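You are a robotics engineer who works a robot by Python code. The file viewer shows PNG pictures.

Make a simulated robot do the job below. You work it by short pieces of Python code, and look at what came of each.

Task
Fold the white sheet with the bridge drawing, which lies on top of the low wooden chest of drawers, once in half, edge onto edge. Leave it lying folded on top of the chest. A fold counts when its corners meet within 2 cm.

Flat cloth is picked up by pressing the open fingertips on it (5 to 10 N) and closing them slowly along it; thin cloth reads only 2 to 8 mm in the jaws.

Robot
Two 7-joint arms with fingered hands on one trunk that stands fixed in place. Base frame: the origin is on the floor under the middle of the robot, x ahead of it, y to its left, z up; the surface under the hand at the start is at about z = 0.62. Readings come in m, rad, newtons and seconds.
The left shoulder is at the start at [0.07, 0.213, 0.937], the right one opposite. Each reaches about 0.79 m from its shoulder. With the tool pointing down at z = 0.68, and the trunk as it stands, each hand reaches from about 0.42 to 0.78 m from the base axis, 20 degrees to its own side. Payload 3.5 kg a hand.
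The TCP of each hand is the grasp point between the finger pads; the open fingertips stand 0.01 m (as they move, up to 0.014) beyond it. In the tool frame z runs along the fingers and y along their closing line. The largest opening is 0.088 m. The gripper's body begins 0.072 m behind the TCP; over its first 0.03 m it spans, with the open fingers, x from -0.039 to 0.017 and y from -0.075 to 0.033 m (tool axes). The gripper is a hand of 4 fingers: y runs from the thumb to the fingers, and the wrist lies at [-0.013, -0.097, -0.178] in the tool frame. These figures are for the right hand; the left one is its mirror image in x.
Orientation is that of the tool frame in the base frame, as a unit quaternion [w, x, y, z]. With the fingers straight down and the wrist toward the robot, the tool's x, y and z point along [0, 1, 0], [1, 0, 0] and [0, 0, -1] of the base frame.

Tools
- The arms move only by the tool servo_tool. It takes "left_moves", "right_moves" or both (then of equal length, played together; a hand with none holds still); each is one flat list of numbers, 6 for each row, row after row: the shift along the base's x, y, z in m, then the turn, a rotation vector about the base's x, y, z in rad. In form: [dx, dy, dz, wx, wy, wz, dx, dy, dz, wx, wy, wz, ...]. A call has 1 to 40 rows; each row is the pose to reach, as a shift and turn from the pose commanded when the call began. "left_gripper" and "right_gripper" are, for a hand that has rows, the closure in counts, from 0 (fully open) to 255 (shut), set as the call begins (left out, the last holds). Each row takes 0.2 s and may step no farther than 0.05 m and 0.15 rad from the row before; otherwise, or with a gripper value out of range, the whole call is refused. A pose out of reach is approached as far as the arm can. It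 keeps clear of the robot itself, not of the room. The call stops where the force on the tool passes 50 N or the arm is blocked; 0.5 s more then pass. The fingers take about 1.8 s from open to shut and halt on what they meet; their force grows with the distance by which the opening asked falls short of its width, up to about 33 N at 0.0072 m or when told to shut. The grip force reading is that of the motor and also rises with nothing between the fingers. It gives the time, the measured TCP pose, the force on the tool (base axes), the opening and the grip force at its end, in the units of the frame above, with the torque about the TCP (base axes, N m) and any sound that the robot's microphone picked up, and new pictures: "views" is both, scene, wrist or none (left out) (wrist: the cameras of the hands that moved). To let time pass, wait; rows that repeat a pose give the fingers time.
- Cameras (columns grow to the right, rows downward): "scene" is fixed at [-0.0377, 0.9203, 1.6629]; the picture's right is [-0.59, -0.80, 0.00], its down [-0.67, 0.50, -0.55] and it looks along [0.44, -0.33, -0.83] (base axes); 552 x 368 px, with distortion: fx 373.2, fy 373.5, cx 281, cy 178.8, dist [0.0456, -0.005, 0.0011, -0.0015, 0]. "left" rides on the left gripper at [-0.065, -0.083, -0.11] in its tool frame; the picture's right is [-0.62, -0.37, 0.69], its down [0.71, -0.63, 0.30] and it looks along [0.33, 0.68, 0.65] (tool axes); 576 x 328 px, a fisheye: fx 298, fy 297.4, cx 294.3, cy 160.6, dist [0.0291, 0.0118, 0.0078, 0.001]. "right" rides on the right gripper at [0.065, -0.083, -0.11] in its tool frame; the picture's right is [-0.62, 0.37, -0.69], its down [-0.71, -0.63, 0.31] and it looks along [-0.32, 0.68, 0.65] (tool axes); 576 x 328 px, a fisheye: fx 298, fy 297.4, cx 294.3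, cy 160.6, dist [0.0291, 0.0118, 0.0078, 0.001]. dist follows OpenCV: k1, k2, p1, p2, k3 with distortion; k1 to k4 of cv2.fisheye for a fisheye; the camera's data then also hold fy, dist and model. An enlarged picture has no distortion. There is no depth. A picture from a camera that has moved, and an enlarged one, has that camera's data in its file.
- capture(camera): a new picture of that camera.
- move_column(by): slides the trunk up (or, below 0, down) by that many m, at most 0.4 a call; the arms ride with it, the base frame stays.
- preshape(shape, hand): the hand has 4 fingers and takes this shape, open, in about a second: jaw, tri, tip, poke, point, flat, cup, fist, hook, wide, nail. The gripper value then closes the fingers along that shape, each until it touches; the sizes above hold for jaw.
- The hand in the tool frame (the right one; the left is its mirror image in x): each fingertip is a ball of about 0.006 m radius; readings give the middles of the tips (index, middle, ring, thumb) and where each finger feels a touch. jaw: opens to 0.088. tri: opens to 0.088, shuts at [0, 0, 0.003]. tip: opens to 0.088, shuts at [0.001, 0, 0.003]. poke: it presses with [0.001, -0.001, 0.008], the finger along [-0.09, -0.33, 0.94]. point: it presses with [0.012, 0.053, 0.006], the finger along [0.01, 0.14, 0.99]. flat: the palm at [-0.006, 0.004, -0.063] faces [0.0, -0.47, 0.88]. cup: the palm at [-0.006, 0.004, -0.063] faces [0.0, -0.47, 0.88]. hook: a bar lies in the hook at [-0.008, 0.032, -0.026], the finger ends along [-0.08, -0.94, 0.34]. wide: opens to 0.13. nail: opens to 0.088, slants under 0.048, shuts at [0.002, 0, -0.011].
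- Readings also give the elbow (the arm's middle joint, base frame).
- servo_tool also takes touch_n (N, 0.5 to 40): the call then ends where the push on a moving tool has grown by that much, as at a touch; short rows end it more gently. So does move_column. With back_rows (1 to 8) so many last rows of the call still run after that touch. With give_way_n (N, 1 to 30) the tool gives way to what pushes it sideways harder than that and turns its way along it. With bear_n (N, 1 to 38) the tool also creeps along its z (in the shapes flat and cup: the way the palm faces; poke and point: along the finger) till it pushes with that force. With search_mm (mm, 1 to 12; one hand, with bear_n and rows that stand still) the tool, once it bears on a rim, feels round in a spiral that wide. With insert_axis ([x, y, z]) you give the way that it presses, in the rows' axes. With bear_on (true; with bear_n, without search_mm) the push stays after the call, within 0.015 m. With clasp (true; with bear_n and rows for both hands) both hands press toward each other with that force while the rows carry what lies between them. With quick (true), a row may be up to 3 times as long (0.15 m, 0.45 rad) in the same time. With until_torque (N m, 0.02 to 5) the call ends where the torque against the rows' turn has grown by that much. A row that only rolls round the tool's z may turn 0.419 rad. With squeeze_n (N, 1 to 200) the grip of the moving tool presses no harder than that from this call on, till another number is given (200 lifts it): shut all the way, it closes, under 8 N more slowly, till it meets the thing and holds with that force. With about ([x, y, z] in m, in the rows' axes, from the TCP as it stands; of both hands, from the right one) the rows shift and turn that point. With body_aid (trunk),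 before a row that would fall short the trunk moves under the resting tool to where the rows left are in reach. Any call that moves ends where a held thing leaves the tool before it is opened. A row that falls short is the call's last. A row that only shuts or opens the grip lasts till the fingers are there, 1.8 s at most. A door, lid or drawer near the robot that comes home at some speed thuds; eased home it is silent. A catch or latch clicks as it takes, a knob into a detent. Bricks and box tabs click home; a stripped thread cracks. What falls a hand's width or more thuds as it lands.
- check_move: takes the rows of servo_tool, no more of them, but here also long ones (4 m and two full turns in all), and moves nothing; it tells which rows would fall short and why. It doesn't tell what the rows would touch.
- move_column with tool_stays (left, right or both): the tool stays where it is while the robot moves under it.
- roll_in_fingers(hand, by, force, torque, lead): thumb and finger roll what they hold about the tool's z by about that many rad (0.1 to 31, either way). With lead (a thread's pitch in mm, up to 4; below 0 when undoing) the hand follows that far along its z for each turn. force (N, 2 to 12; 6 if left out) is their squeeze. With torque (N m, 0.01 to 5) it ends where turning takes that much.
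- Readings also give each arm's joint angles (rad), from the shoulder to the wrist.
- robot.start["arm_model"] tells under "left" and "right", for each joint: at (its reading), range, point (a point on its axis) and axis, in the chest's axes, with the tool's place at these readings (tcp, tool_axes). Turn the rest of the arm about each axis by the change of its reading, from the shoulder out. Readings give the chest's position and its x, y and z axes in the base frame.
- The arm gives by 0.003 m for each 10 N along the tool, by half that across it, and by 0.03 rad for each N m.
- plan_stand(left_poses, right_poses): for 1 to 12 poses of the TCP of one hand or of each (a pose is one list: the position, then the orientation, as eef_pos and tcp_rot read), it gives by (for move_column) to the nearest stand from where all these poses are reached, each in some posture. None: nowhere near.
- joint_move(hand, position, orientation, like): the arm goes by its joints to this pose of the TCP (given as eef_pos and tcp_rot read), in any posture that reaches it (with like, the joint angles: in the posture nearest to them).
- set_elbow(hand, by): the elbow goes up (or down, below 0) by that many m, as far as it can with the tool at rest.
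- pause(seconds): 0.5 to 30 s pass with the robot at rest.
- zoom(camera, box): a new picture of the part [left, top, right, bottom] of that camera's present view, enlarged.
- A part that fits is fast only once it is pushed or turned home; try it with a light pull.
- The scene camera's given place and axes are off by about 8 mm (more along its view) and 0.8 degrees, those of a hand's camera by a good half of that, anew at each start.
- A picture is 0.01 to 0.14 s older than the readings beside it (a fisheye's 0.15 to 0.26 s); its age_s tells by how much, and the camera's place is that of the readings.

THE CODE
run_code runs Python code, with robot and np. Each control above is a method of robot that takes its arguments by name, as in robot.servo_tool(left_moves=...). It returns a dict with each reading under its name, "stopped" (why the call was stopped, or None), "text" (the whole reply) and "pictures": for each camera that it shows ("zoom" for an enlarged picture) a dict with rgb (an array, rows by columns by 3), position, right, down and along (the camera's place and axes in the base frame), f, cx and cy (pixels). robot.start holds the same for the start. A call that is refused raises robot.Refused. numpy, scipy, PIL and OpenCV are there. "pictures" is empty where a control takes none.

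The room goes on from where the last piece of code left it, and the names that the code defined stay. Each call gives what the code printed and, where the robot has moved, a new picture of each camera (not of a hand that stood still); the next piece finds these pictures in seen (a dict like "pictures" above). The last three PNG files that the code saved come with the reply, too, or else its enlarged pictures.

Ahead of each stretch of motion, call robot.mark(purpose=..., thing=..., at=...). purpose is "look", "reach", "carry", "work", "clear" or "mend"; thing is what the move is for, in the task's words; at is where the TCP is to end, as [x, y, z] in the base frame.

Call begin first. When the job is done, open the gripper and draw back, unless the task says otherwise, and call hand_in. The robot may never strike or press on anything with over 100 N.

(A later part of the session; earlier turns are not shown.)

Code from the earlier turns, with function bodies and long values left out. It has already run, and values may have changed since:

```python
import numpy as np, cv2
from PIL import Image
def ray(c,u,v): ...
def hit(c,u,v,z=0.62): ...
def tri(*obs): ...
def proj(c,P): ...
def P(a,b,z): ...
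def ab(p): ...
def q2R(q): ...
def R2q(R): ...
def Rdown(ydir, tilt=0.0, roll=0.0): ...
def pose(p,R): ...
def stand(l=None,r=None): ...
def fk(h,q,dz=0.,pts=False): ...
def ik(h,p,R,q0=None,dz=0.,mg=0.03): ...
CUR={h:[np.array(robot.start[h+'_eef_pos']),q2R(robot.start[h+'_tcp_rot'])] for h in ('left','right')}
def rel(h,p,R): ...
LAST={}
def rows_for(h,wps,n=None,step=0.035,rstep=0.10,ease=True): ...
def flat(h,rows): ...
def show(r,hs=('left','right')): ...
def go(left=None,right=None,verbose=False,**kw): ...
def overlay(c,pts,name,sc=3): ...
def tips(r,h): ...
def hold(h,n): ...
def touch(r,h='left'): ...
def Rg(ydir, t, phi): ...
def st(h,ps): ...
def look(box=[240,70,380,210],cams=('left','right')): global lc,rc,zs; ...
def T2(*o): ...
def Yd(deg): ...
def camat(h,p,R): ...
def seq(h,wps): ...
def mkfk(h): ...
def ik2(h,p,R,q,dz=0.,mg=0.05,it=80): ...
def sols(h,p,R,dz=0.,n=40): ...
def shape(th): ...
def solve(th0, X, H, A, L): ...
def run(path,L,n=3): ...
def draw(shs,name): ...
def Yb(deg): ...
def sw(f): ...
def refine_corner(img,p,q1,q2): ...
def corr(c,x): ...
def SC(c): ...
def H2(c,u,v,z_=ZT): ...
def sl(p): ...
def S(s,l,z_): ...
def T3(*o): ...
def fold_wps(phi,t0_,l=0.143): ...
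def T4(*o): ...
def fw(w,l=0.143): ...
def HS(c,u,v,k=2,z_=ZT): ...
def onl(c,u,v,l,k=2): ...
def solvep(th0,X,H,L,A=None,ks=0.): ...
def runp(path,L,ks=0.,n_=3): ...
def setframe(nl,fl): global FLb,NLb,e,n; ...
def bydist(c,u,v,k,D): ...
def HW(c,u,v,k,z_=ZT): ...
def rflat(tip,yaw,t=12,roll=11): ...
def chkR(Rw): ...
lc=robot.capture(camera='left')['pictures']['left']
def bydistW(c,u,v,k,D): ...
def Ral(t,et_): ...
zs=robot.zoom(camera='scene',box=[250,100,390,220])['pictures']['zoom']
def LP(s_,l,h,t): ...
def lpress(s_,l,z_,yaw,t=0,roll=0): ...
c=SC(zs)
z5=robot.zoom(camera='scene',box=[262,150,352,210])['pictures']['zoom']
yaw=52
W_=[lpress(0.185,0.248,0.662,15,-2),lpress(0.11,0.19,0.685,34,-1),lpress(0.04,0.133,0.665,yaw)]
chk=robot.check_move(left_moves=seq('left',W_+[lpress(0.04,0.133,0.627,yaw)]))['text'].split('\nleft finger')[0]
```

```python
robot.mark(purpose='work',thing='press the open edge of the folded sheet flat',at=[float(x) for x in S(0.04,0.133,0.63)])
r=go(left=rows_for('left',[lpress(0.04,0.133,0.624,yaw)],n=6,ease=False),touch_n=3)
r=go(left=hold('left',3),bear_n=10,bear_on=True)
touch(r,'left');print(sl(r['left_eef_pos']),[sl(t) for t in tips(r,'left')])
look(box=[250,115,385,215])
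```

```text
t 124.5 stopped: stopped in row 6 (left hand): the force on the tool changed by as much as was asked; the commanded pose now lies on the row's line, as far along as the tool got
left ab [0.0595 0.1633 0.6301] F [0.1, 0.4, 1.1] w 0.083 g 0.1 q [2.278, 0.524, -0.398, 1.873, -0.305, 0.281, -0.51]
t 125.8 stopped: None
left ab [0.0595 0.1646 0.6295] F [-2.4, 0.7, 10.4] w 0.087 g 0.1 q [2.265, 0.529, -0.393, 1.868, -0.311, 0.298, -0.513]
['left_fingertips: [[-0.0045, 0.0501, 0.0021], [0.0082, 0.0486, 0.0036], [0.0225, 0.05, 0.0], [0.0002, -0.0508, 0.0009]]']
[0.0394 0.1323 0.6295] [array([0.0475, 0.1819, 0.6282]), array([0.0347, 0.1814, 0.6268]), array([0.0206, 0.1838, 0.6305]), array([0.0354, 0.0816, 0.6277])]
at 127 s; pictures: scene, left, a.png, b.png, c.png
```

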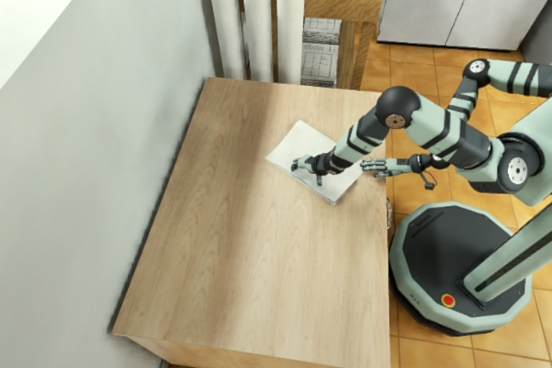

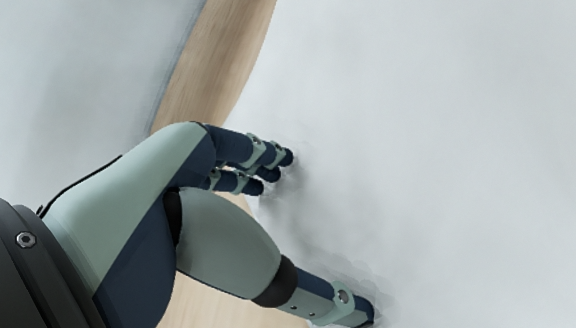

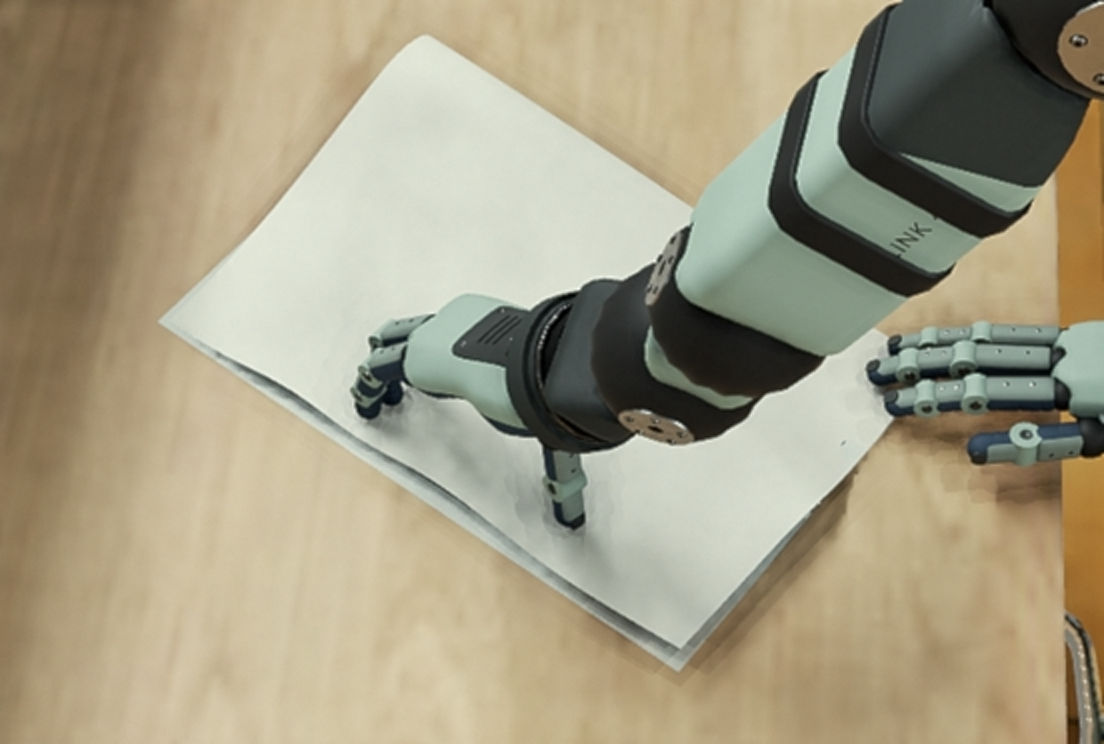

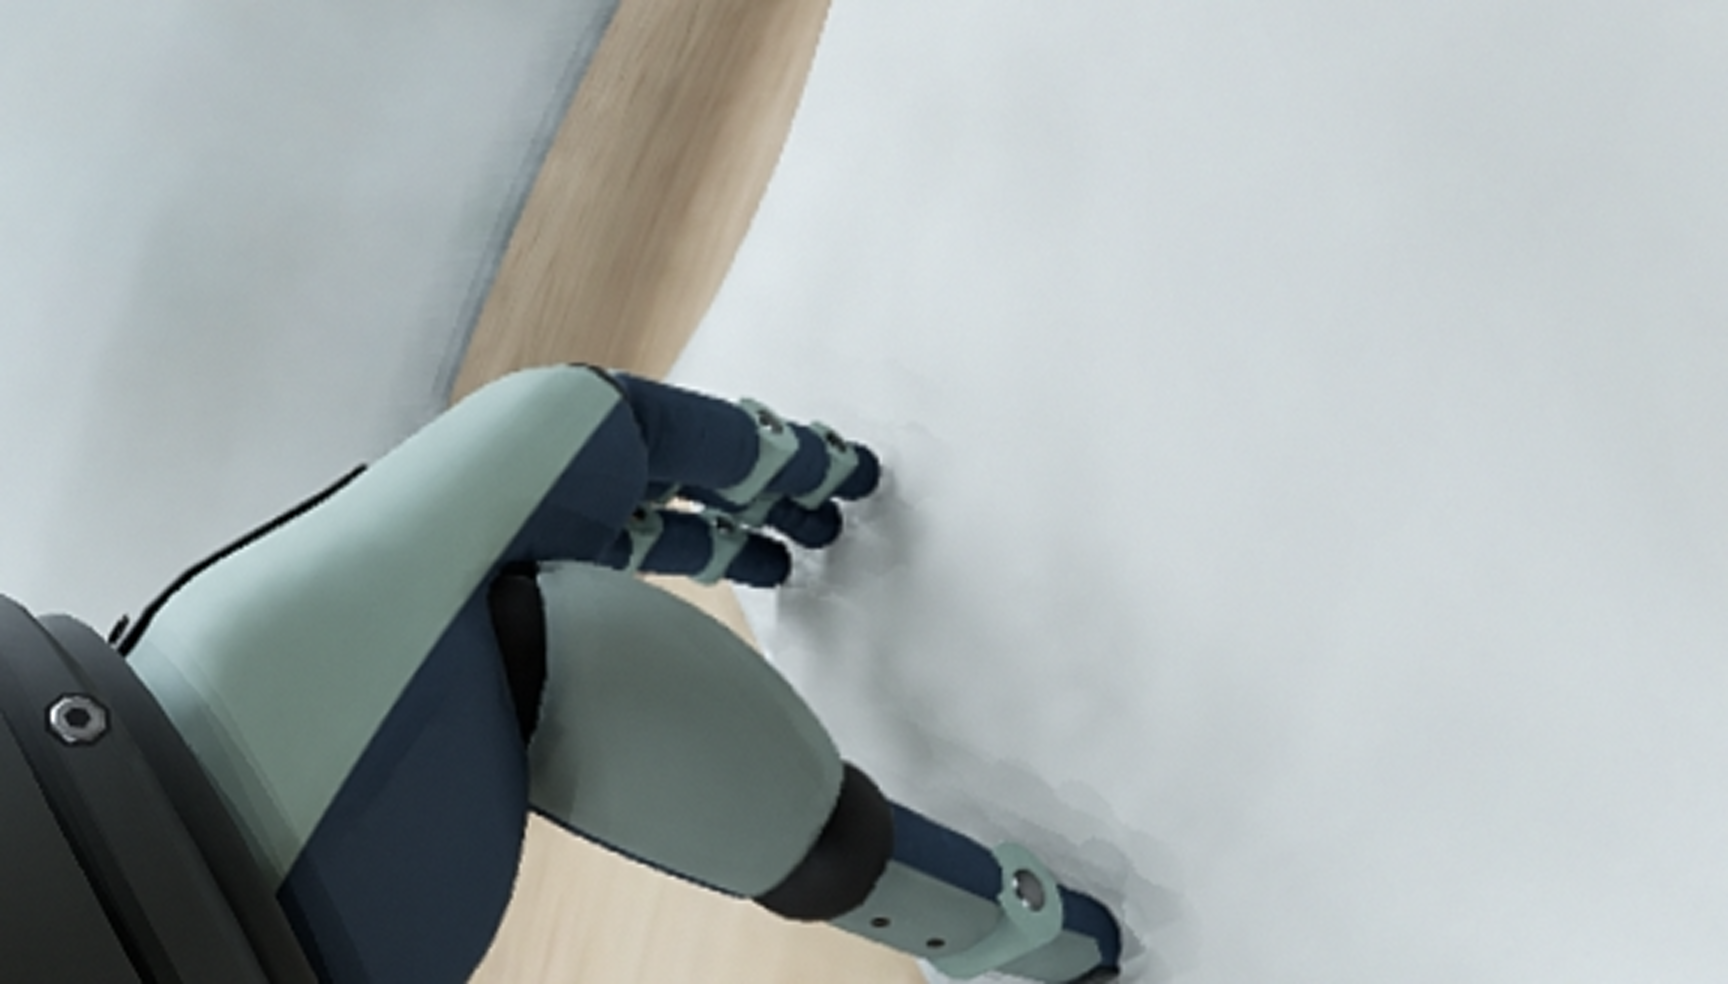

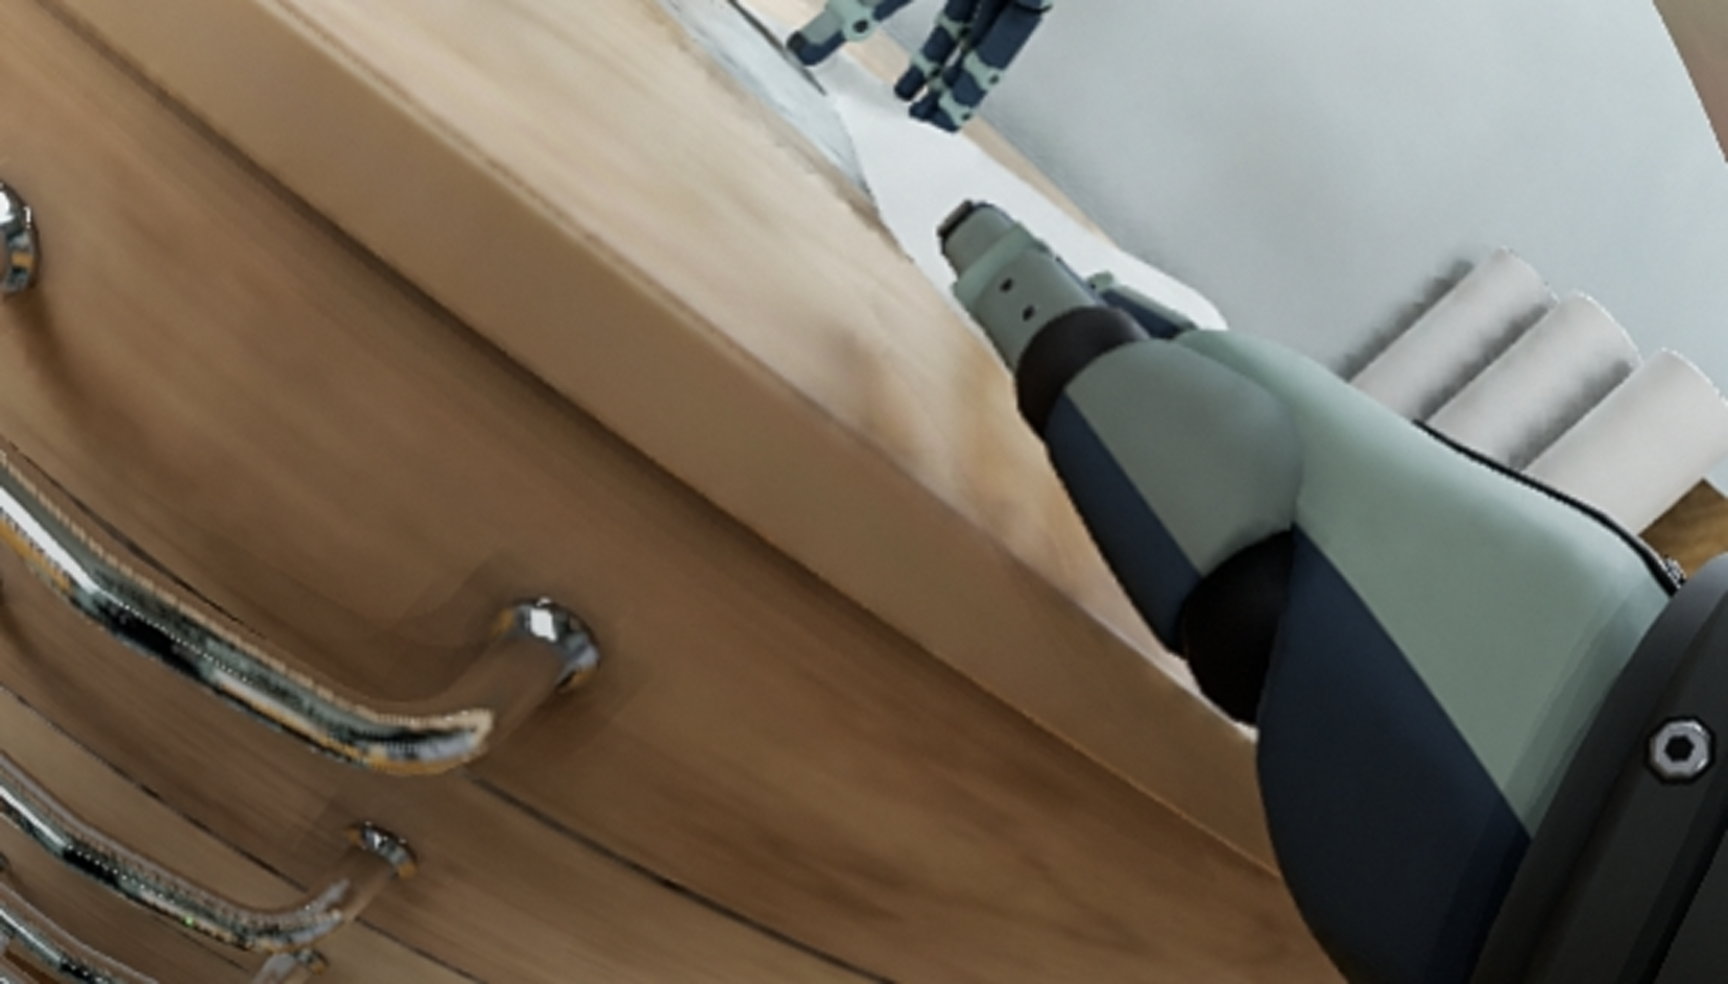

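```python
def zz(cam,box,name,k=2.5):
    z=robot.zoom(camera=cam,box=box)['pictures']['zoom']
    Image.fromarray(cv2.resize(z['rgb'],None,fx=k,fy=k,interpolation=cv2.INTER_CUBIC)).save(name);return z
z5=zz('scene',[305,155,380,210],'a.png')
z6=zz('scene',[258,112,333,167],'b.png')
z7=zz('right',[210,0,430,125],'c.png')
```

```text
at 127 s; pictures: a.png, b.png, c.png
```

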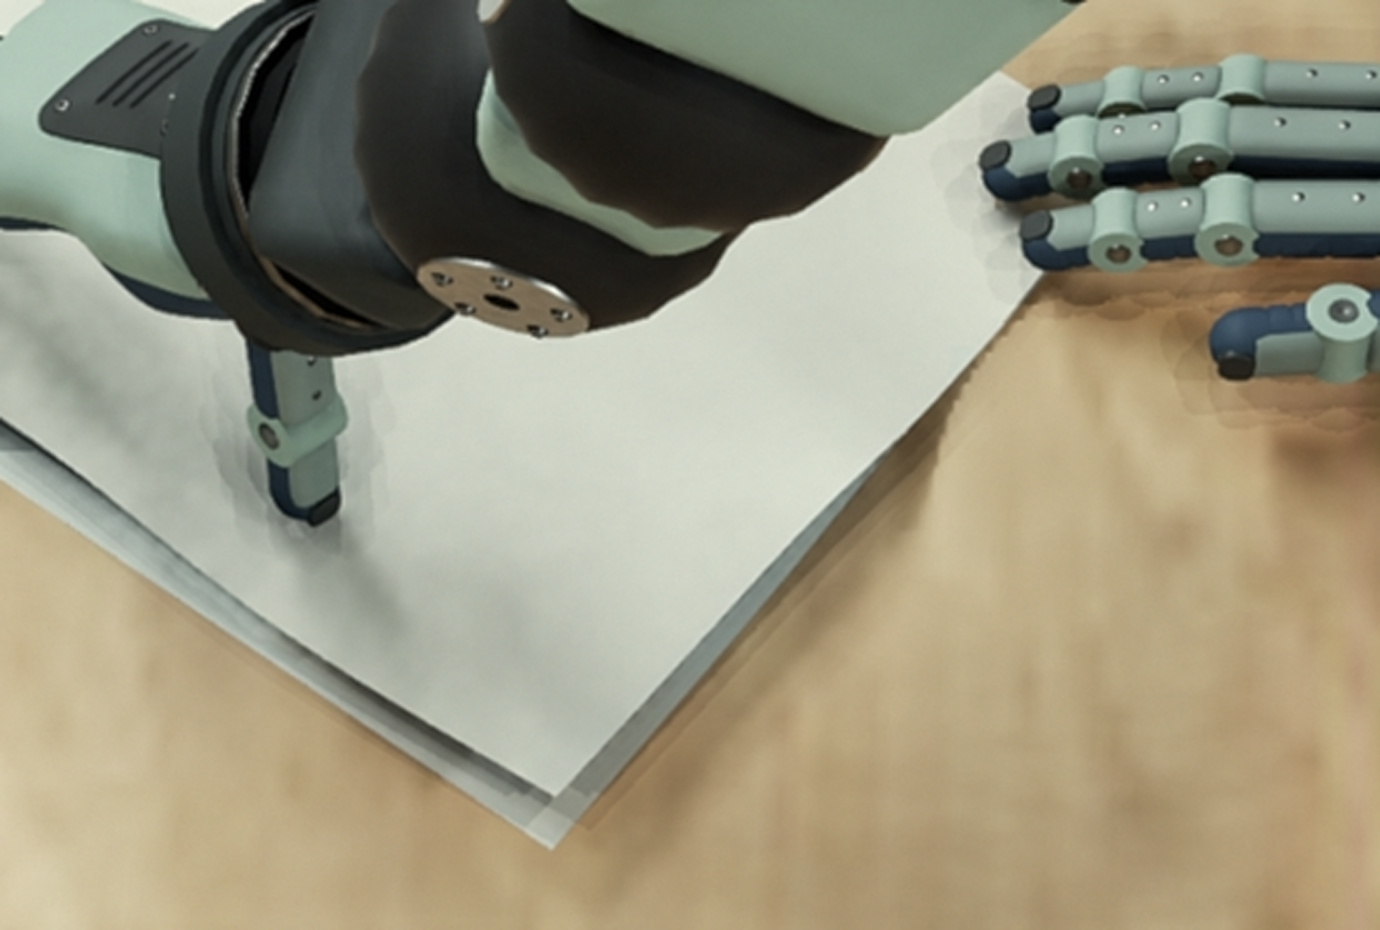

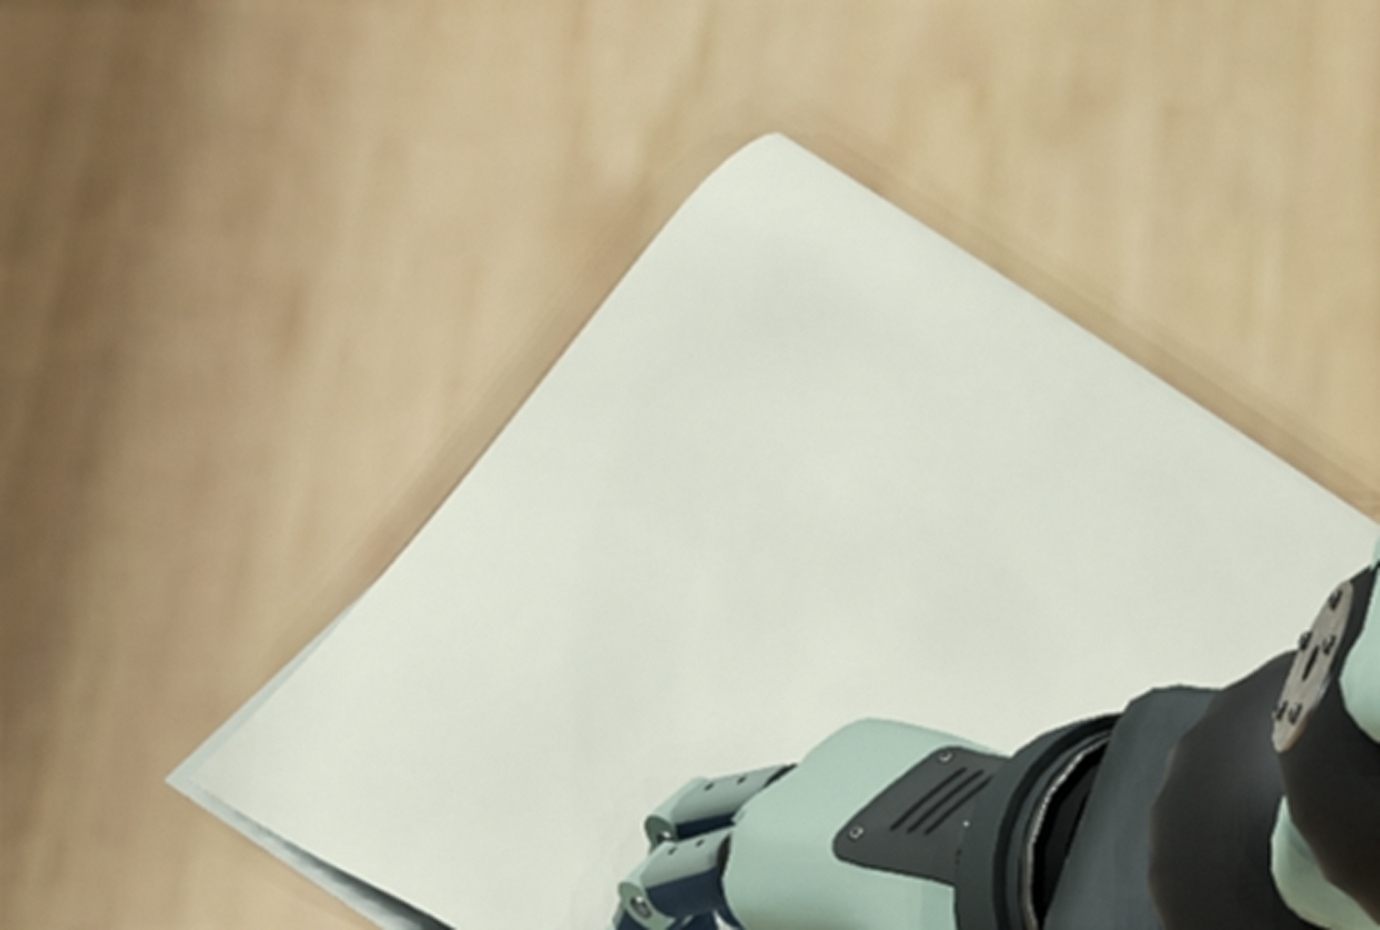

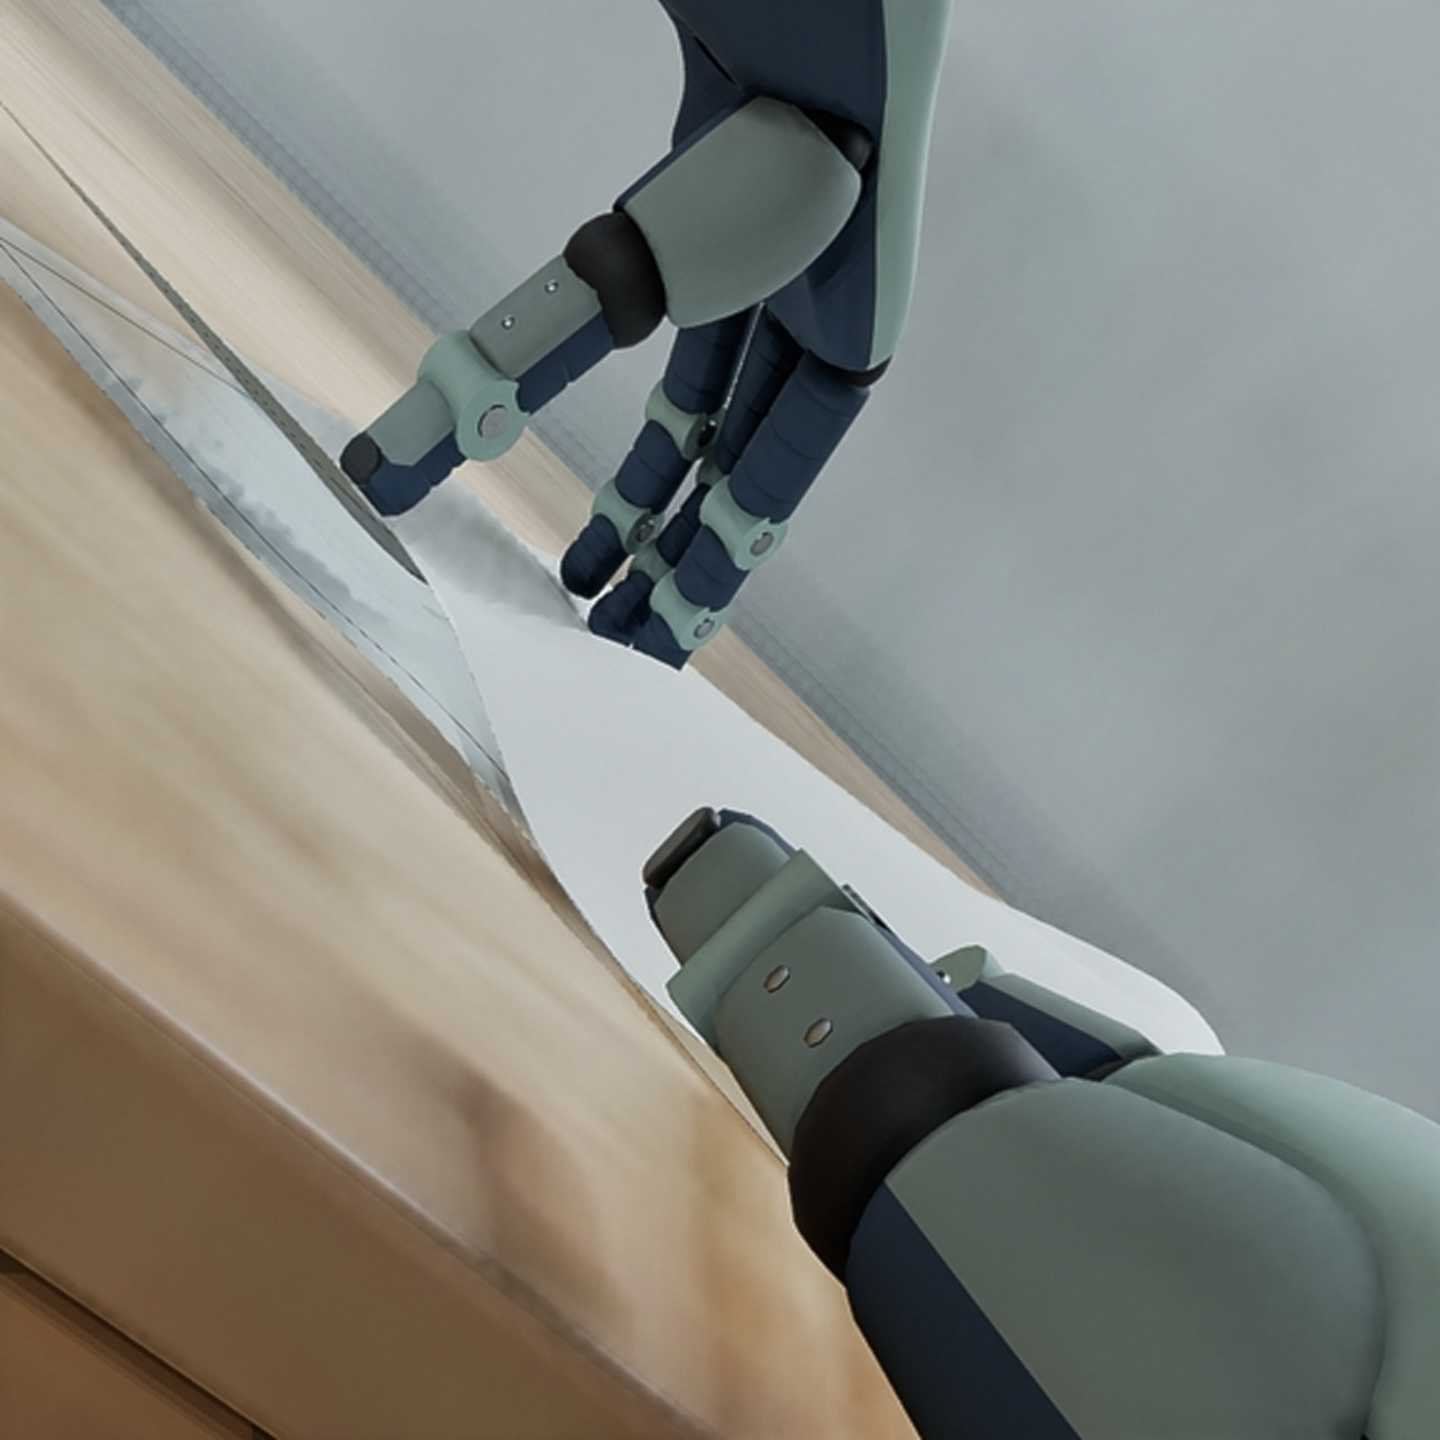

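```python
def HL(c,u,v,k,l0):
    d=ray(c,(u+0.5)/k-0.5,(v+0.5)/k-0.5)
    o=np.array(c['position'])
    if isinstance(d,tuple): o,d=d
    a=sl(o);b=sl(o+d*1.0)-a
    t=(l0-a[1])/b[1];return np.round(a+t*b,4)
print('cam',sl(z7['position']))
for p in [(0,100),(200,330),(430,585),(465,660),(500,770),(560,885),(700,1040)]: print('flap near',p,HL(z7,*p,2.5,-0.004))
for p in [(0,275),(250,550),(400,680),(520,830)]: print('lower near',p,HL(z7,*p,2.5,-0.004))
for p in [(690,668),(850,800),(990,893),(1100,952),(1180,998),(1225,1055)]: print('far',p,HL(z7,*p,2.5,0.29))
c=SC(z6)
for p,z_ in [((165,779),.618),((192,778),.622),((380,575),.62),((710,175),.645),((778,132),.635),((1100,340),.632),((1378,522),.63)]: print(p,HS(c,*p,2.5,z_))
c=SC(z5)
for p,z_ in [((552,849),.618),((555,797),.618),((555,797),.635),((1005,72),.62)]: print(p,HS(c,*p,2.5,z_))
print([sl(t) for t in tips(LAST,'right')])
```

```text
cam [ 0.2188 -0.1842  0.6678]
flap near (0, 100) [ 0.0171 -0.004   0.6358]
flap near (200, 330) [ 0.0608 -0.004   0.6352]
flap near (430, 585) [ 0.1065 -0.004   0.6354]
flap near (465, 660) [ 0.116  -0.004   0.6327]
flap near (500, 770) [ 0.1282 -0.004   0.6273]
flap near (560, 885) [ 0.1431 -0.004   0.6238]
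flap near (700, 1040) [ 0.1679 -0.004   0.6242]
lower near (0, 275) [ 0.0308 -0.004   0.6211]
lower near (250, 550) [ 0.0842 -0.004   0.6221]
lower near (400, 680) [ 0.111  -0.004   0.6255]
lower near (520, 830) [ 0.135  -0.004   0.6245]
far (690, 668) [0.0056 0.29   0.6215]
far (850, 800) [0.0674 0.29   0.6288]
far (990, 893) [0.1141 0.29   0.6388]
far (1100, 952) [0.1462 0.29   0.6486]
far (1180, 998) [0.1693 0.29   0.6549]
far (1225, 1055) [0.188  0.29   0.6533]
(165, 779) [-0.0026  0.289   0.618 ]
(192, 778) [-0.0009  0.2829  0.622 ]
(380, 575) [0.0655 0.2901 0.62  ]
(710, 175) [0.1796 0.2959 0.645 ]
(778, 132) [0.2062 0.2983 0.635 ]
(1100, 340) [0.2074 0.2101 0.632 ]
(1378, 522) [0.2075 0.1363 0.63  ]
(552, 849) [ 0.0053 -0.0074  0.618 ]
(555, 797) [ 0.0148 -0.001   0.618 ]
(555, 797) [ 0.0056 -0.0054  0.635 ]
(1005, 72) [0.2126 0.0316 0.62  ]
[array([0.1759, 0.0034, 0.6318]), array([0.1882, 0.0197, 0.6279]), array([0.2084, 0.0212, 0.6247]), array([ 0.1748, -0.0408,  0.642 ])]
at 127 s; pictures: none, as the robot has not moved
```

```python
sf=lambda l: 0.213-0.008*l/0.29
for yw,t in ((52,0),(45,0),(35,0),(45,5)):
    W_=[lpress(0.04,0.133,0.66,52),lpress(0.12,0.105,0.69,50),lpress(sf(.085)-0.009,0.085,0.66,yw,t),lpress(sf(.085)-0.009,0.085,0.628,yw,t),lpress(sf(.18)-0.009,0.18,0.628,yw,t),lpress(sf(.28)-0.009,0.282,0.628,yw,t),lpress(sf(.28)-0.009,0.282,0.68,yw,t)]
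    print(yw,t,robot.check_move(left_moves=seq('left',W_))['text'].split('\nleft finger')[0][:500])
print(LAST['right_ft_force'],LAST.get('right_touch'))
```

```text
52 0 every row is in reach
45 0 every row is in reach
35 0 every row is in reach
45 5 every row is in reach
[1.0, 0.4, 0.8] [None, None, [-0.0276, 0.0799, -0.0158], None]
at 127 s; pictures: scene
```

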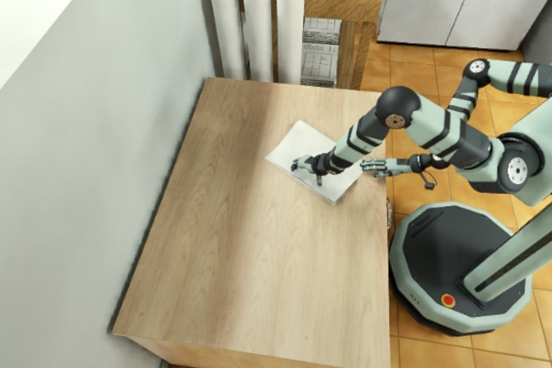

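```python
robot.mark(purpose='work',thing='hold the near end of the fold down',at=[float(x) for x in CUR['right'][0]])
r=go(right=hold('right',3),bear_n=14,bear_on=True)
touch(r,'right');print([sl(t) for t in tips(r,'right')])
yw=50
robot.mark(purpose='reach',thing='fold of the sheet, to crease its far half',at=[float(x) for x in S(sf(.085)-0.009,0.085,0.63)])
r=go(left=rows_for('left',[lpress(0.04,0.133,0.655,52)],n=2,ease=False))
r=go(left=rows_for('left',[lpress(0.06,0.128,0.675,52),lpress(0.15,0.098,0.68,51),lpress(sf(.085)-0.009,0.085,0.66,yw)],n=9),left_gripper=255,squeeze_n=8)
print(r['right_ft_force'],[sl(t) for t in tips(r,'left')])
look(box=[250,105,390,215])
```

```text
t 128.2 stopped: None
right ab [ 0.0942 -0.0877  0.5774] F [1.5, -1.7, 6.6] w 0.0804 g 0.1 q [1.337, -0.176, 0.939, 1.773, -0.005, 1.124, -1.021]
['right_fingertips: [[0.0107, 0.0808, -0.0207], [-0.0092, 0.0912, -0.0197], [-0.0275, 0.0849, -0.0239], [0.0339, 0.0471, -0.0403]]']
[array([0.1753, 0.0003, 0.6278]), array([0.1884, 0.0186, 0.6271]), array([0.208 , 0.0206, 0.6254]), array([ 0.174 , -0.044 ,  0.6375])]
t 129.3 stopped: None
left ab [0.0587 0.1638 0.6507] F [0.1, 0.8, -0.8] w 0.0829 g 0.0 q [2.346, 0.503, -0.428, 1.895, -0.297, 0.241, -0.499]
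t 132.4 stopped: None
left ab [0.1673 0.0321 0.6576] F [-0.7, 0.5, 0.2] w 0.0005 g 0.0 q [2.354, 0.113, -0.093, 2.206, -0.01, 0.511, -0.049]
[1.7, 0.1, 14.0] [array([0.208 , 0.0863, 0.6536]), array([0.194 , 0.0885, 0.6535]), array([0.1804, 0.0915, 0.6568]), array([0.2012, 0.0718, 0.6546])]
at 132 s; pictures: scene, right, left, a.png, b.png, c.png
```

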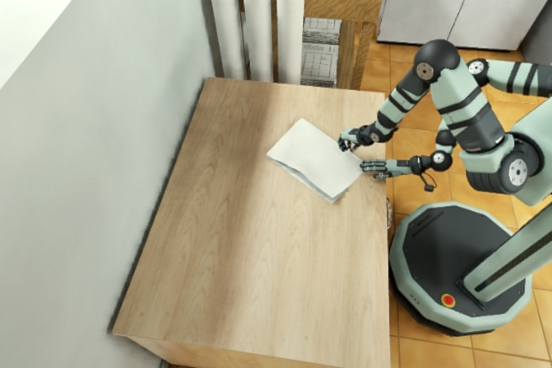

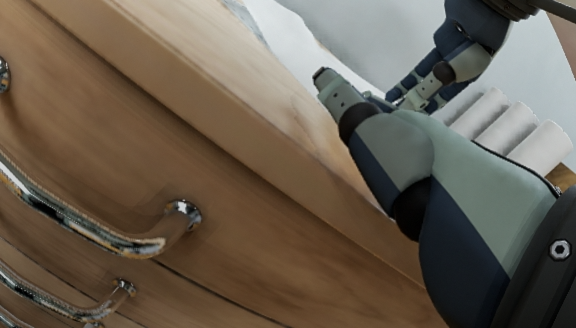

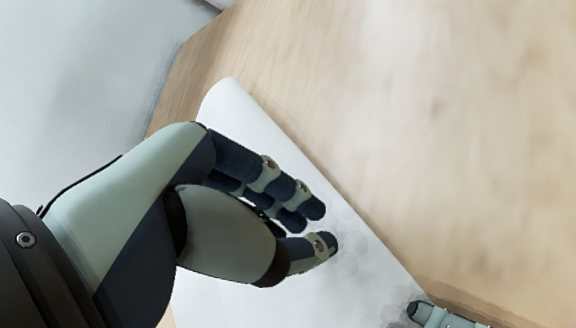

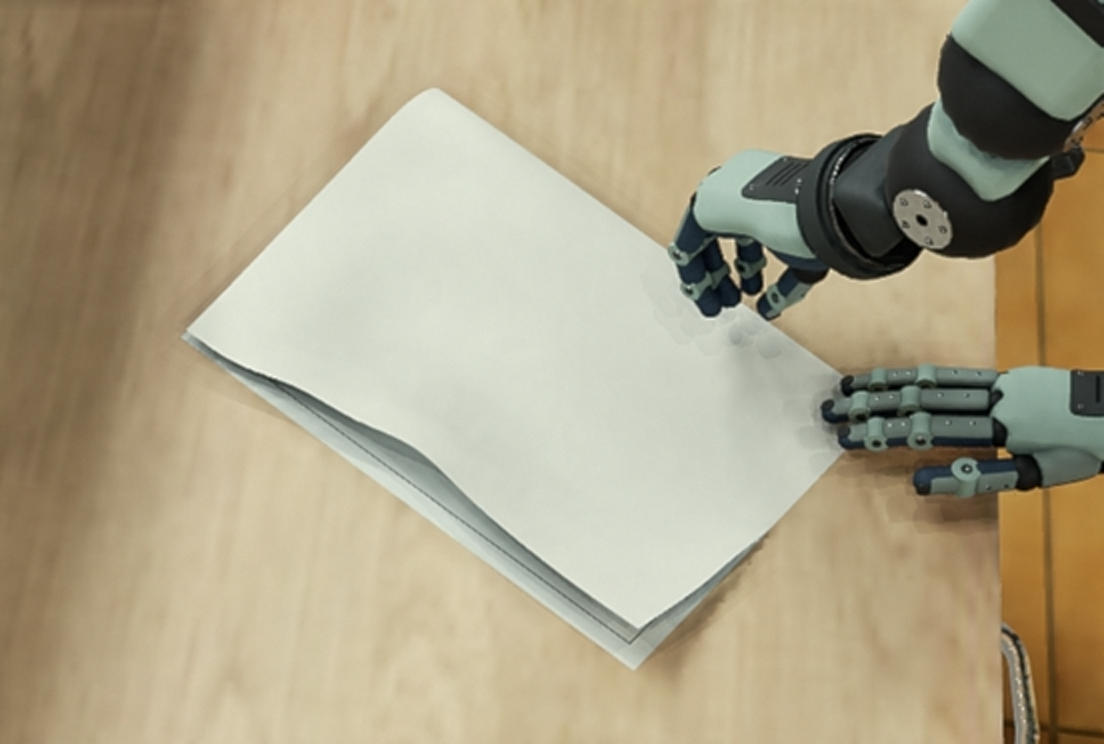

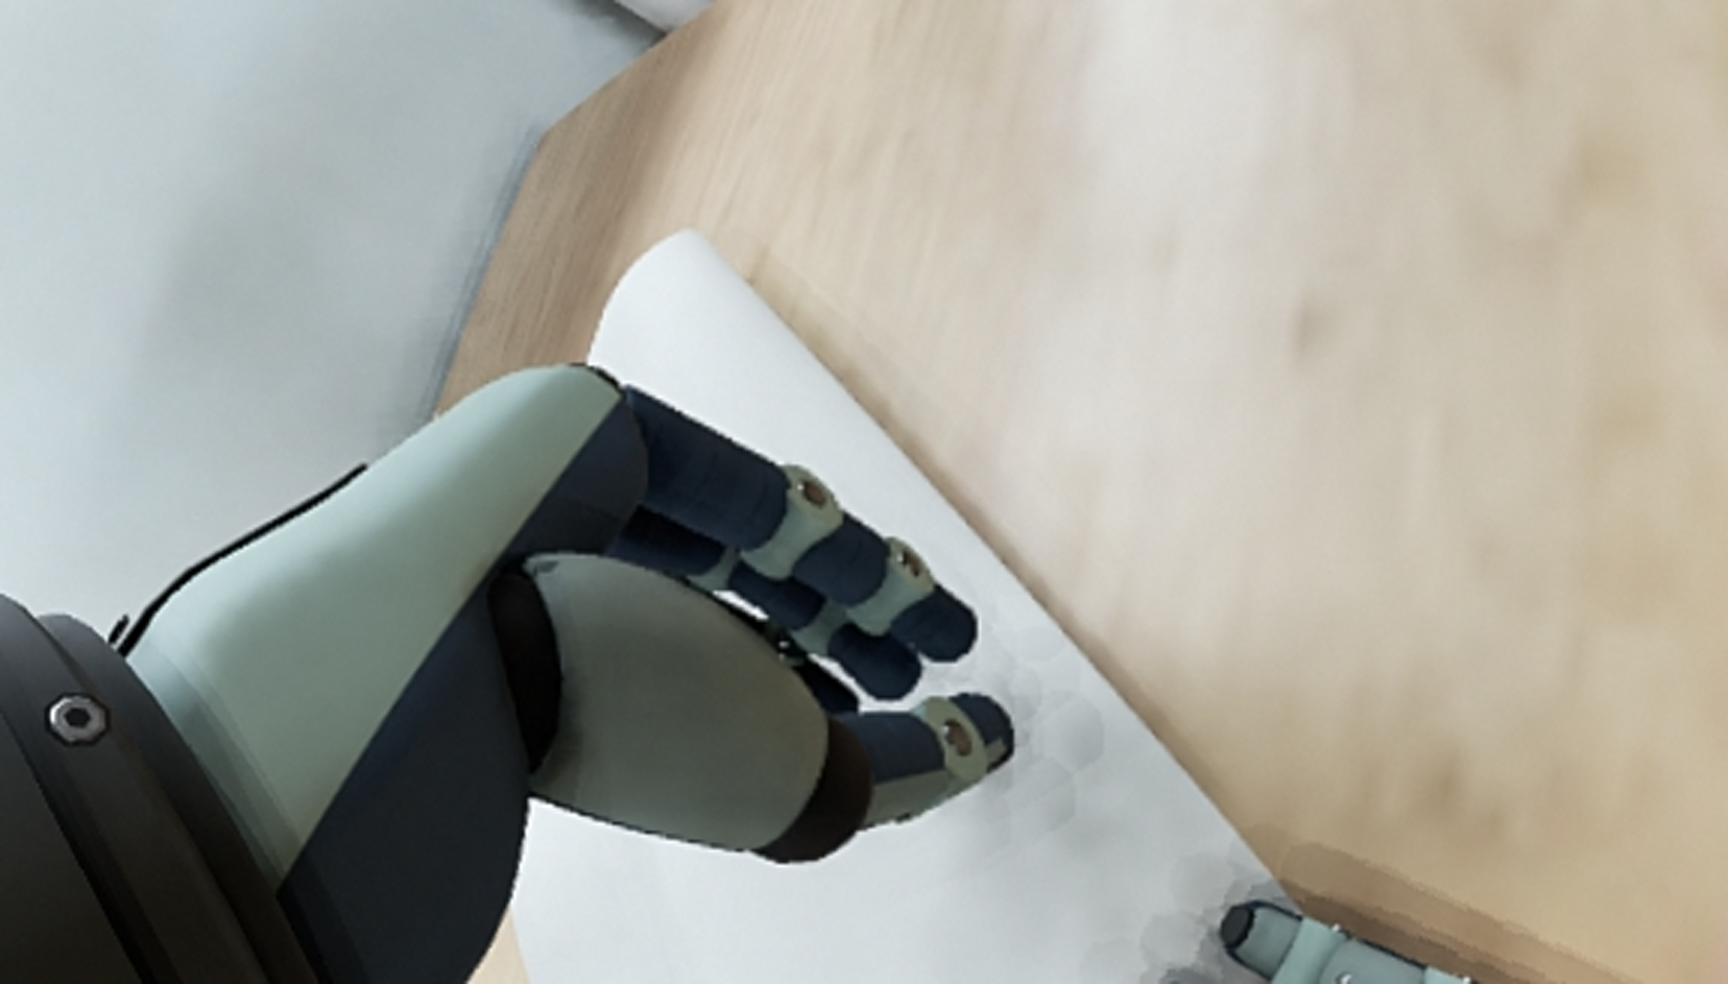

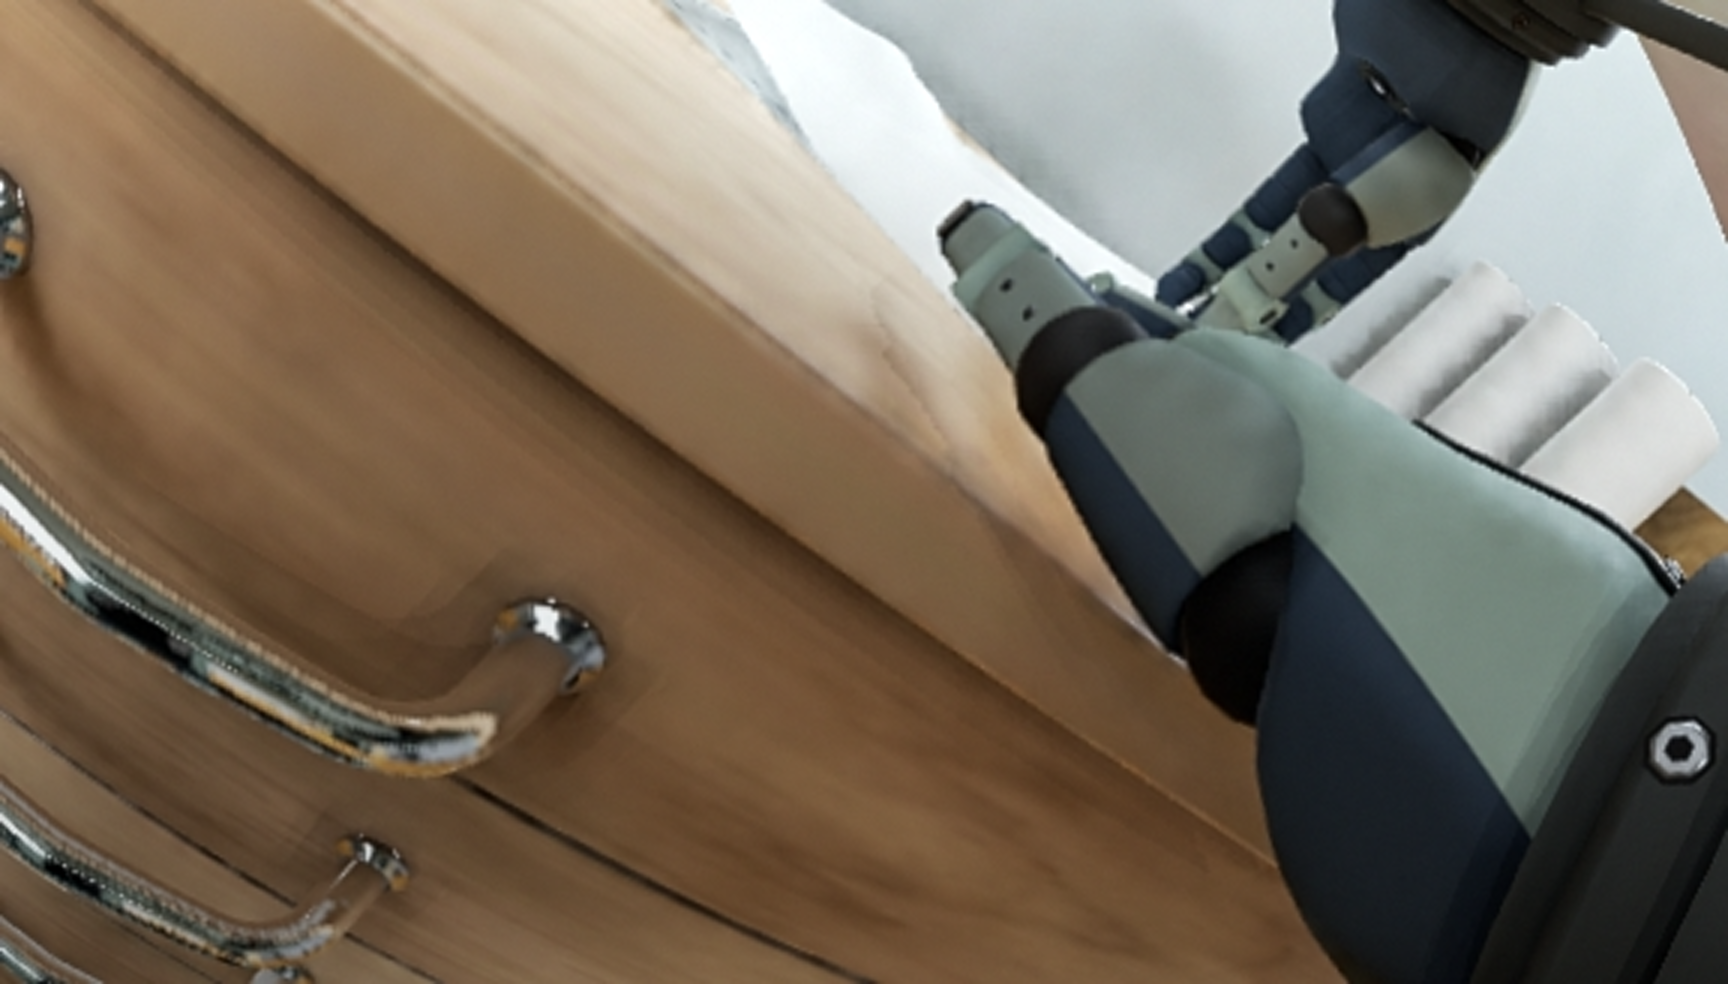

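```python
c=SC(zs)
for p,z_ in [((436,88),.635),((560,172),.63),((660,243),.627),((790,335),.623),((842,374),.62),((181,338),.618),((635,669),.618),((638,628),.618),((638,628),.645),((187,330),.618)]: print('scene',p,HS(c,*p,2,z_))
for p,z_ in [((695,230),.635),((850,395),.63),((1000,560),.626),((1150,728),.623),((1290,895),.62)]: print('left',p,HS(lc,*p,3,z_))
print(T4((c,436,88,2),(lc,692,229,3)))
```

```text
scene (436, 88) [0.2179 0.2981 0.635 ]
scene (560, 172) [0.2183 0.2123 0.63  ]
scene (660, 243) [0.2161 0.1438 0.627 ]
scene (790, 335) [0.2137 0.0585 0.623 ]
scene (842, 374) [0.2127 0.025  0.62  ]
scene (181, 338) [0.0089 0.2965 0.618 ]
scene (635, 669) [0.0049 0.0009 0.618 ]
scene (638, 628) [0.024  0.0134 0.618 ]
scene (638, 628) [0.0091 0.006  0.645 ]
scene (187, 330) [0.0148 0.2977 0.618 ]
left (695, 230) [0.2086 0.3122 0.635 ]
left (850, 395) [0.2116 0.177  0.63  ]
left (1000, 560) [0.2122 0.1069 0.626 ]
left (1150, 728) [0.2124 0.0576 0.623 ]
left (1290, 895) [0.2115 0.0187 0.62  ]
(array([0.2113, 0.2932, 0.6441]), [0.0001, 0.0001])
at 132 s; pictures: none, as the robot has not moved
```

```python
sf=lambda l: 0.2125+0.002*l/0.3
robot.mark(purpose='work',thing='crease the fold of the sheet to its far end',at=[float(x) for x in S(sf(.285)-0.009,0.285,0.63)])
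r=go(left=rows_for('left',[lpress(sf(.08)-0.009,0.08,0.624,yw)],n=5,ease=False),touch_n=4)
print([sl(t) for t in tips(r,'left')])
z0=CUR['left'][0][2]
rows=hold('left',2)+rows_for('left',[lpress(sf(.18)-0.009,0.18,z0,yw)],n=7)
r=go(left=rows,bear_n=9)
touch(r,'left');print([sl(t) for t in tips(r,'left')],r['right_ft_force'])
look(box=[250,105,390,215])
```

```text
t 134.4 stopped: stopped in row 5 (left hand): the force on the tool changed by as much as was asked; the commanded pose now lies on the row's line, as far along as the tool got
left ab [0.167  0.0316 0.6298] F [-0.3, -0.1, 1.2] w 0.0 g 8.2 q [2.255, 0.119, -0.082, 2.175, -0.012, 0.578, -0.045]
[array([0.2082, 0.082 , 0.6265]), array([0.1928, 0.0812, 0.627 ]), array([0.1792, 0.0822, 0.6302]), array([0.2014, 0.0785, 0.6275])]
t 136.9 stopped: None
left ab [0.222  0.1088 0.6311] F [-5.2, -1.6, 6.5] w 0.0 g 7.8 q [2.149, 0.133, -0.08, 1.772, -0.024, 0.276, -0.051]
['left_fingertips: [[-0.005, -0.0023, 0.0016], [0.0097, -0.0012, 0.0028], [0.0233, -0.0017, -0.0003], [0.0018, -0.0069, 0.0037]]']
[array([0.2102, 0.1732, 0.6295]), array([0.1957, 0.1759, 0.6283]), array([0.1822, 0.1769, 0.6315]), array([0.203 , 0.1694, 0.6274])] [2.4, 1.1, 13.0]
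at 140 s; pictures: scene, left, a.png, b.png, c.png
```

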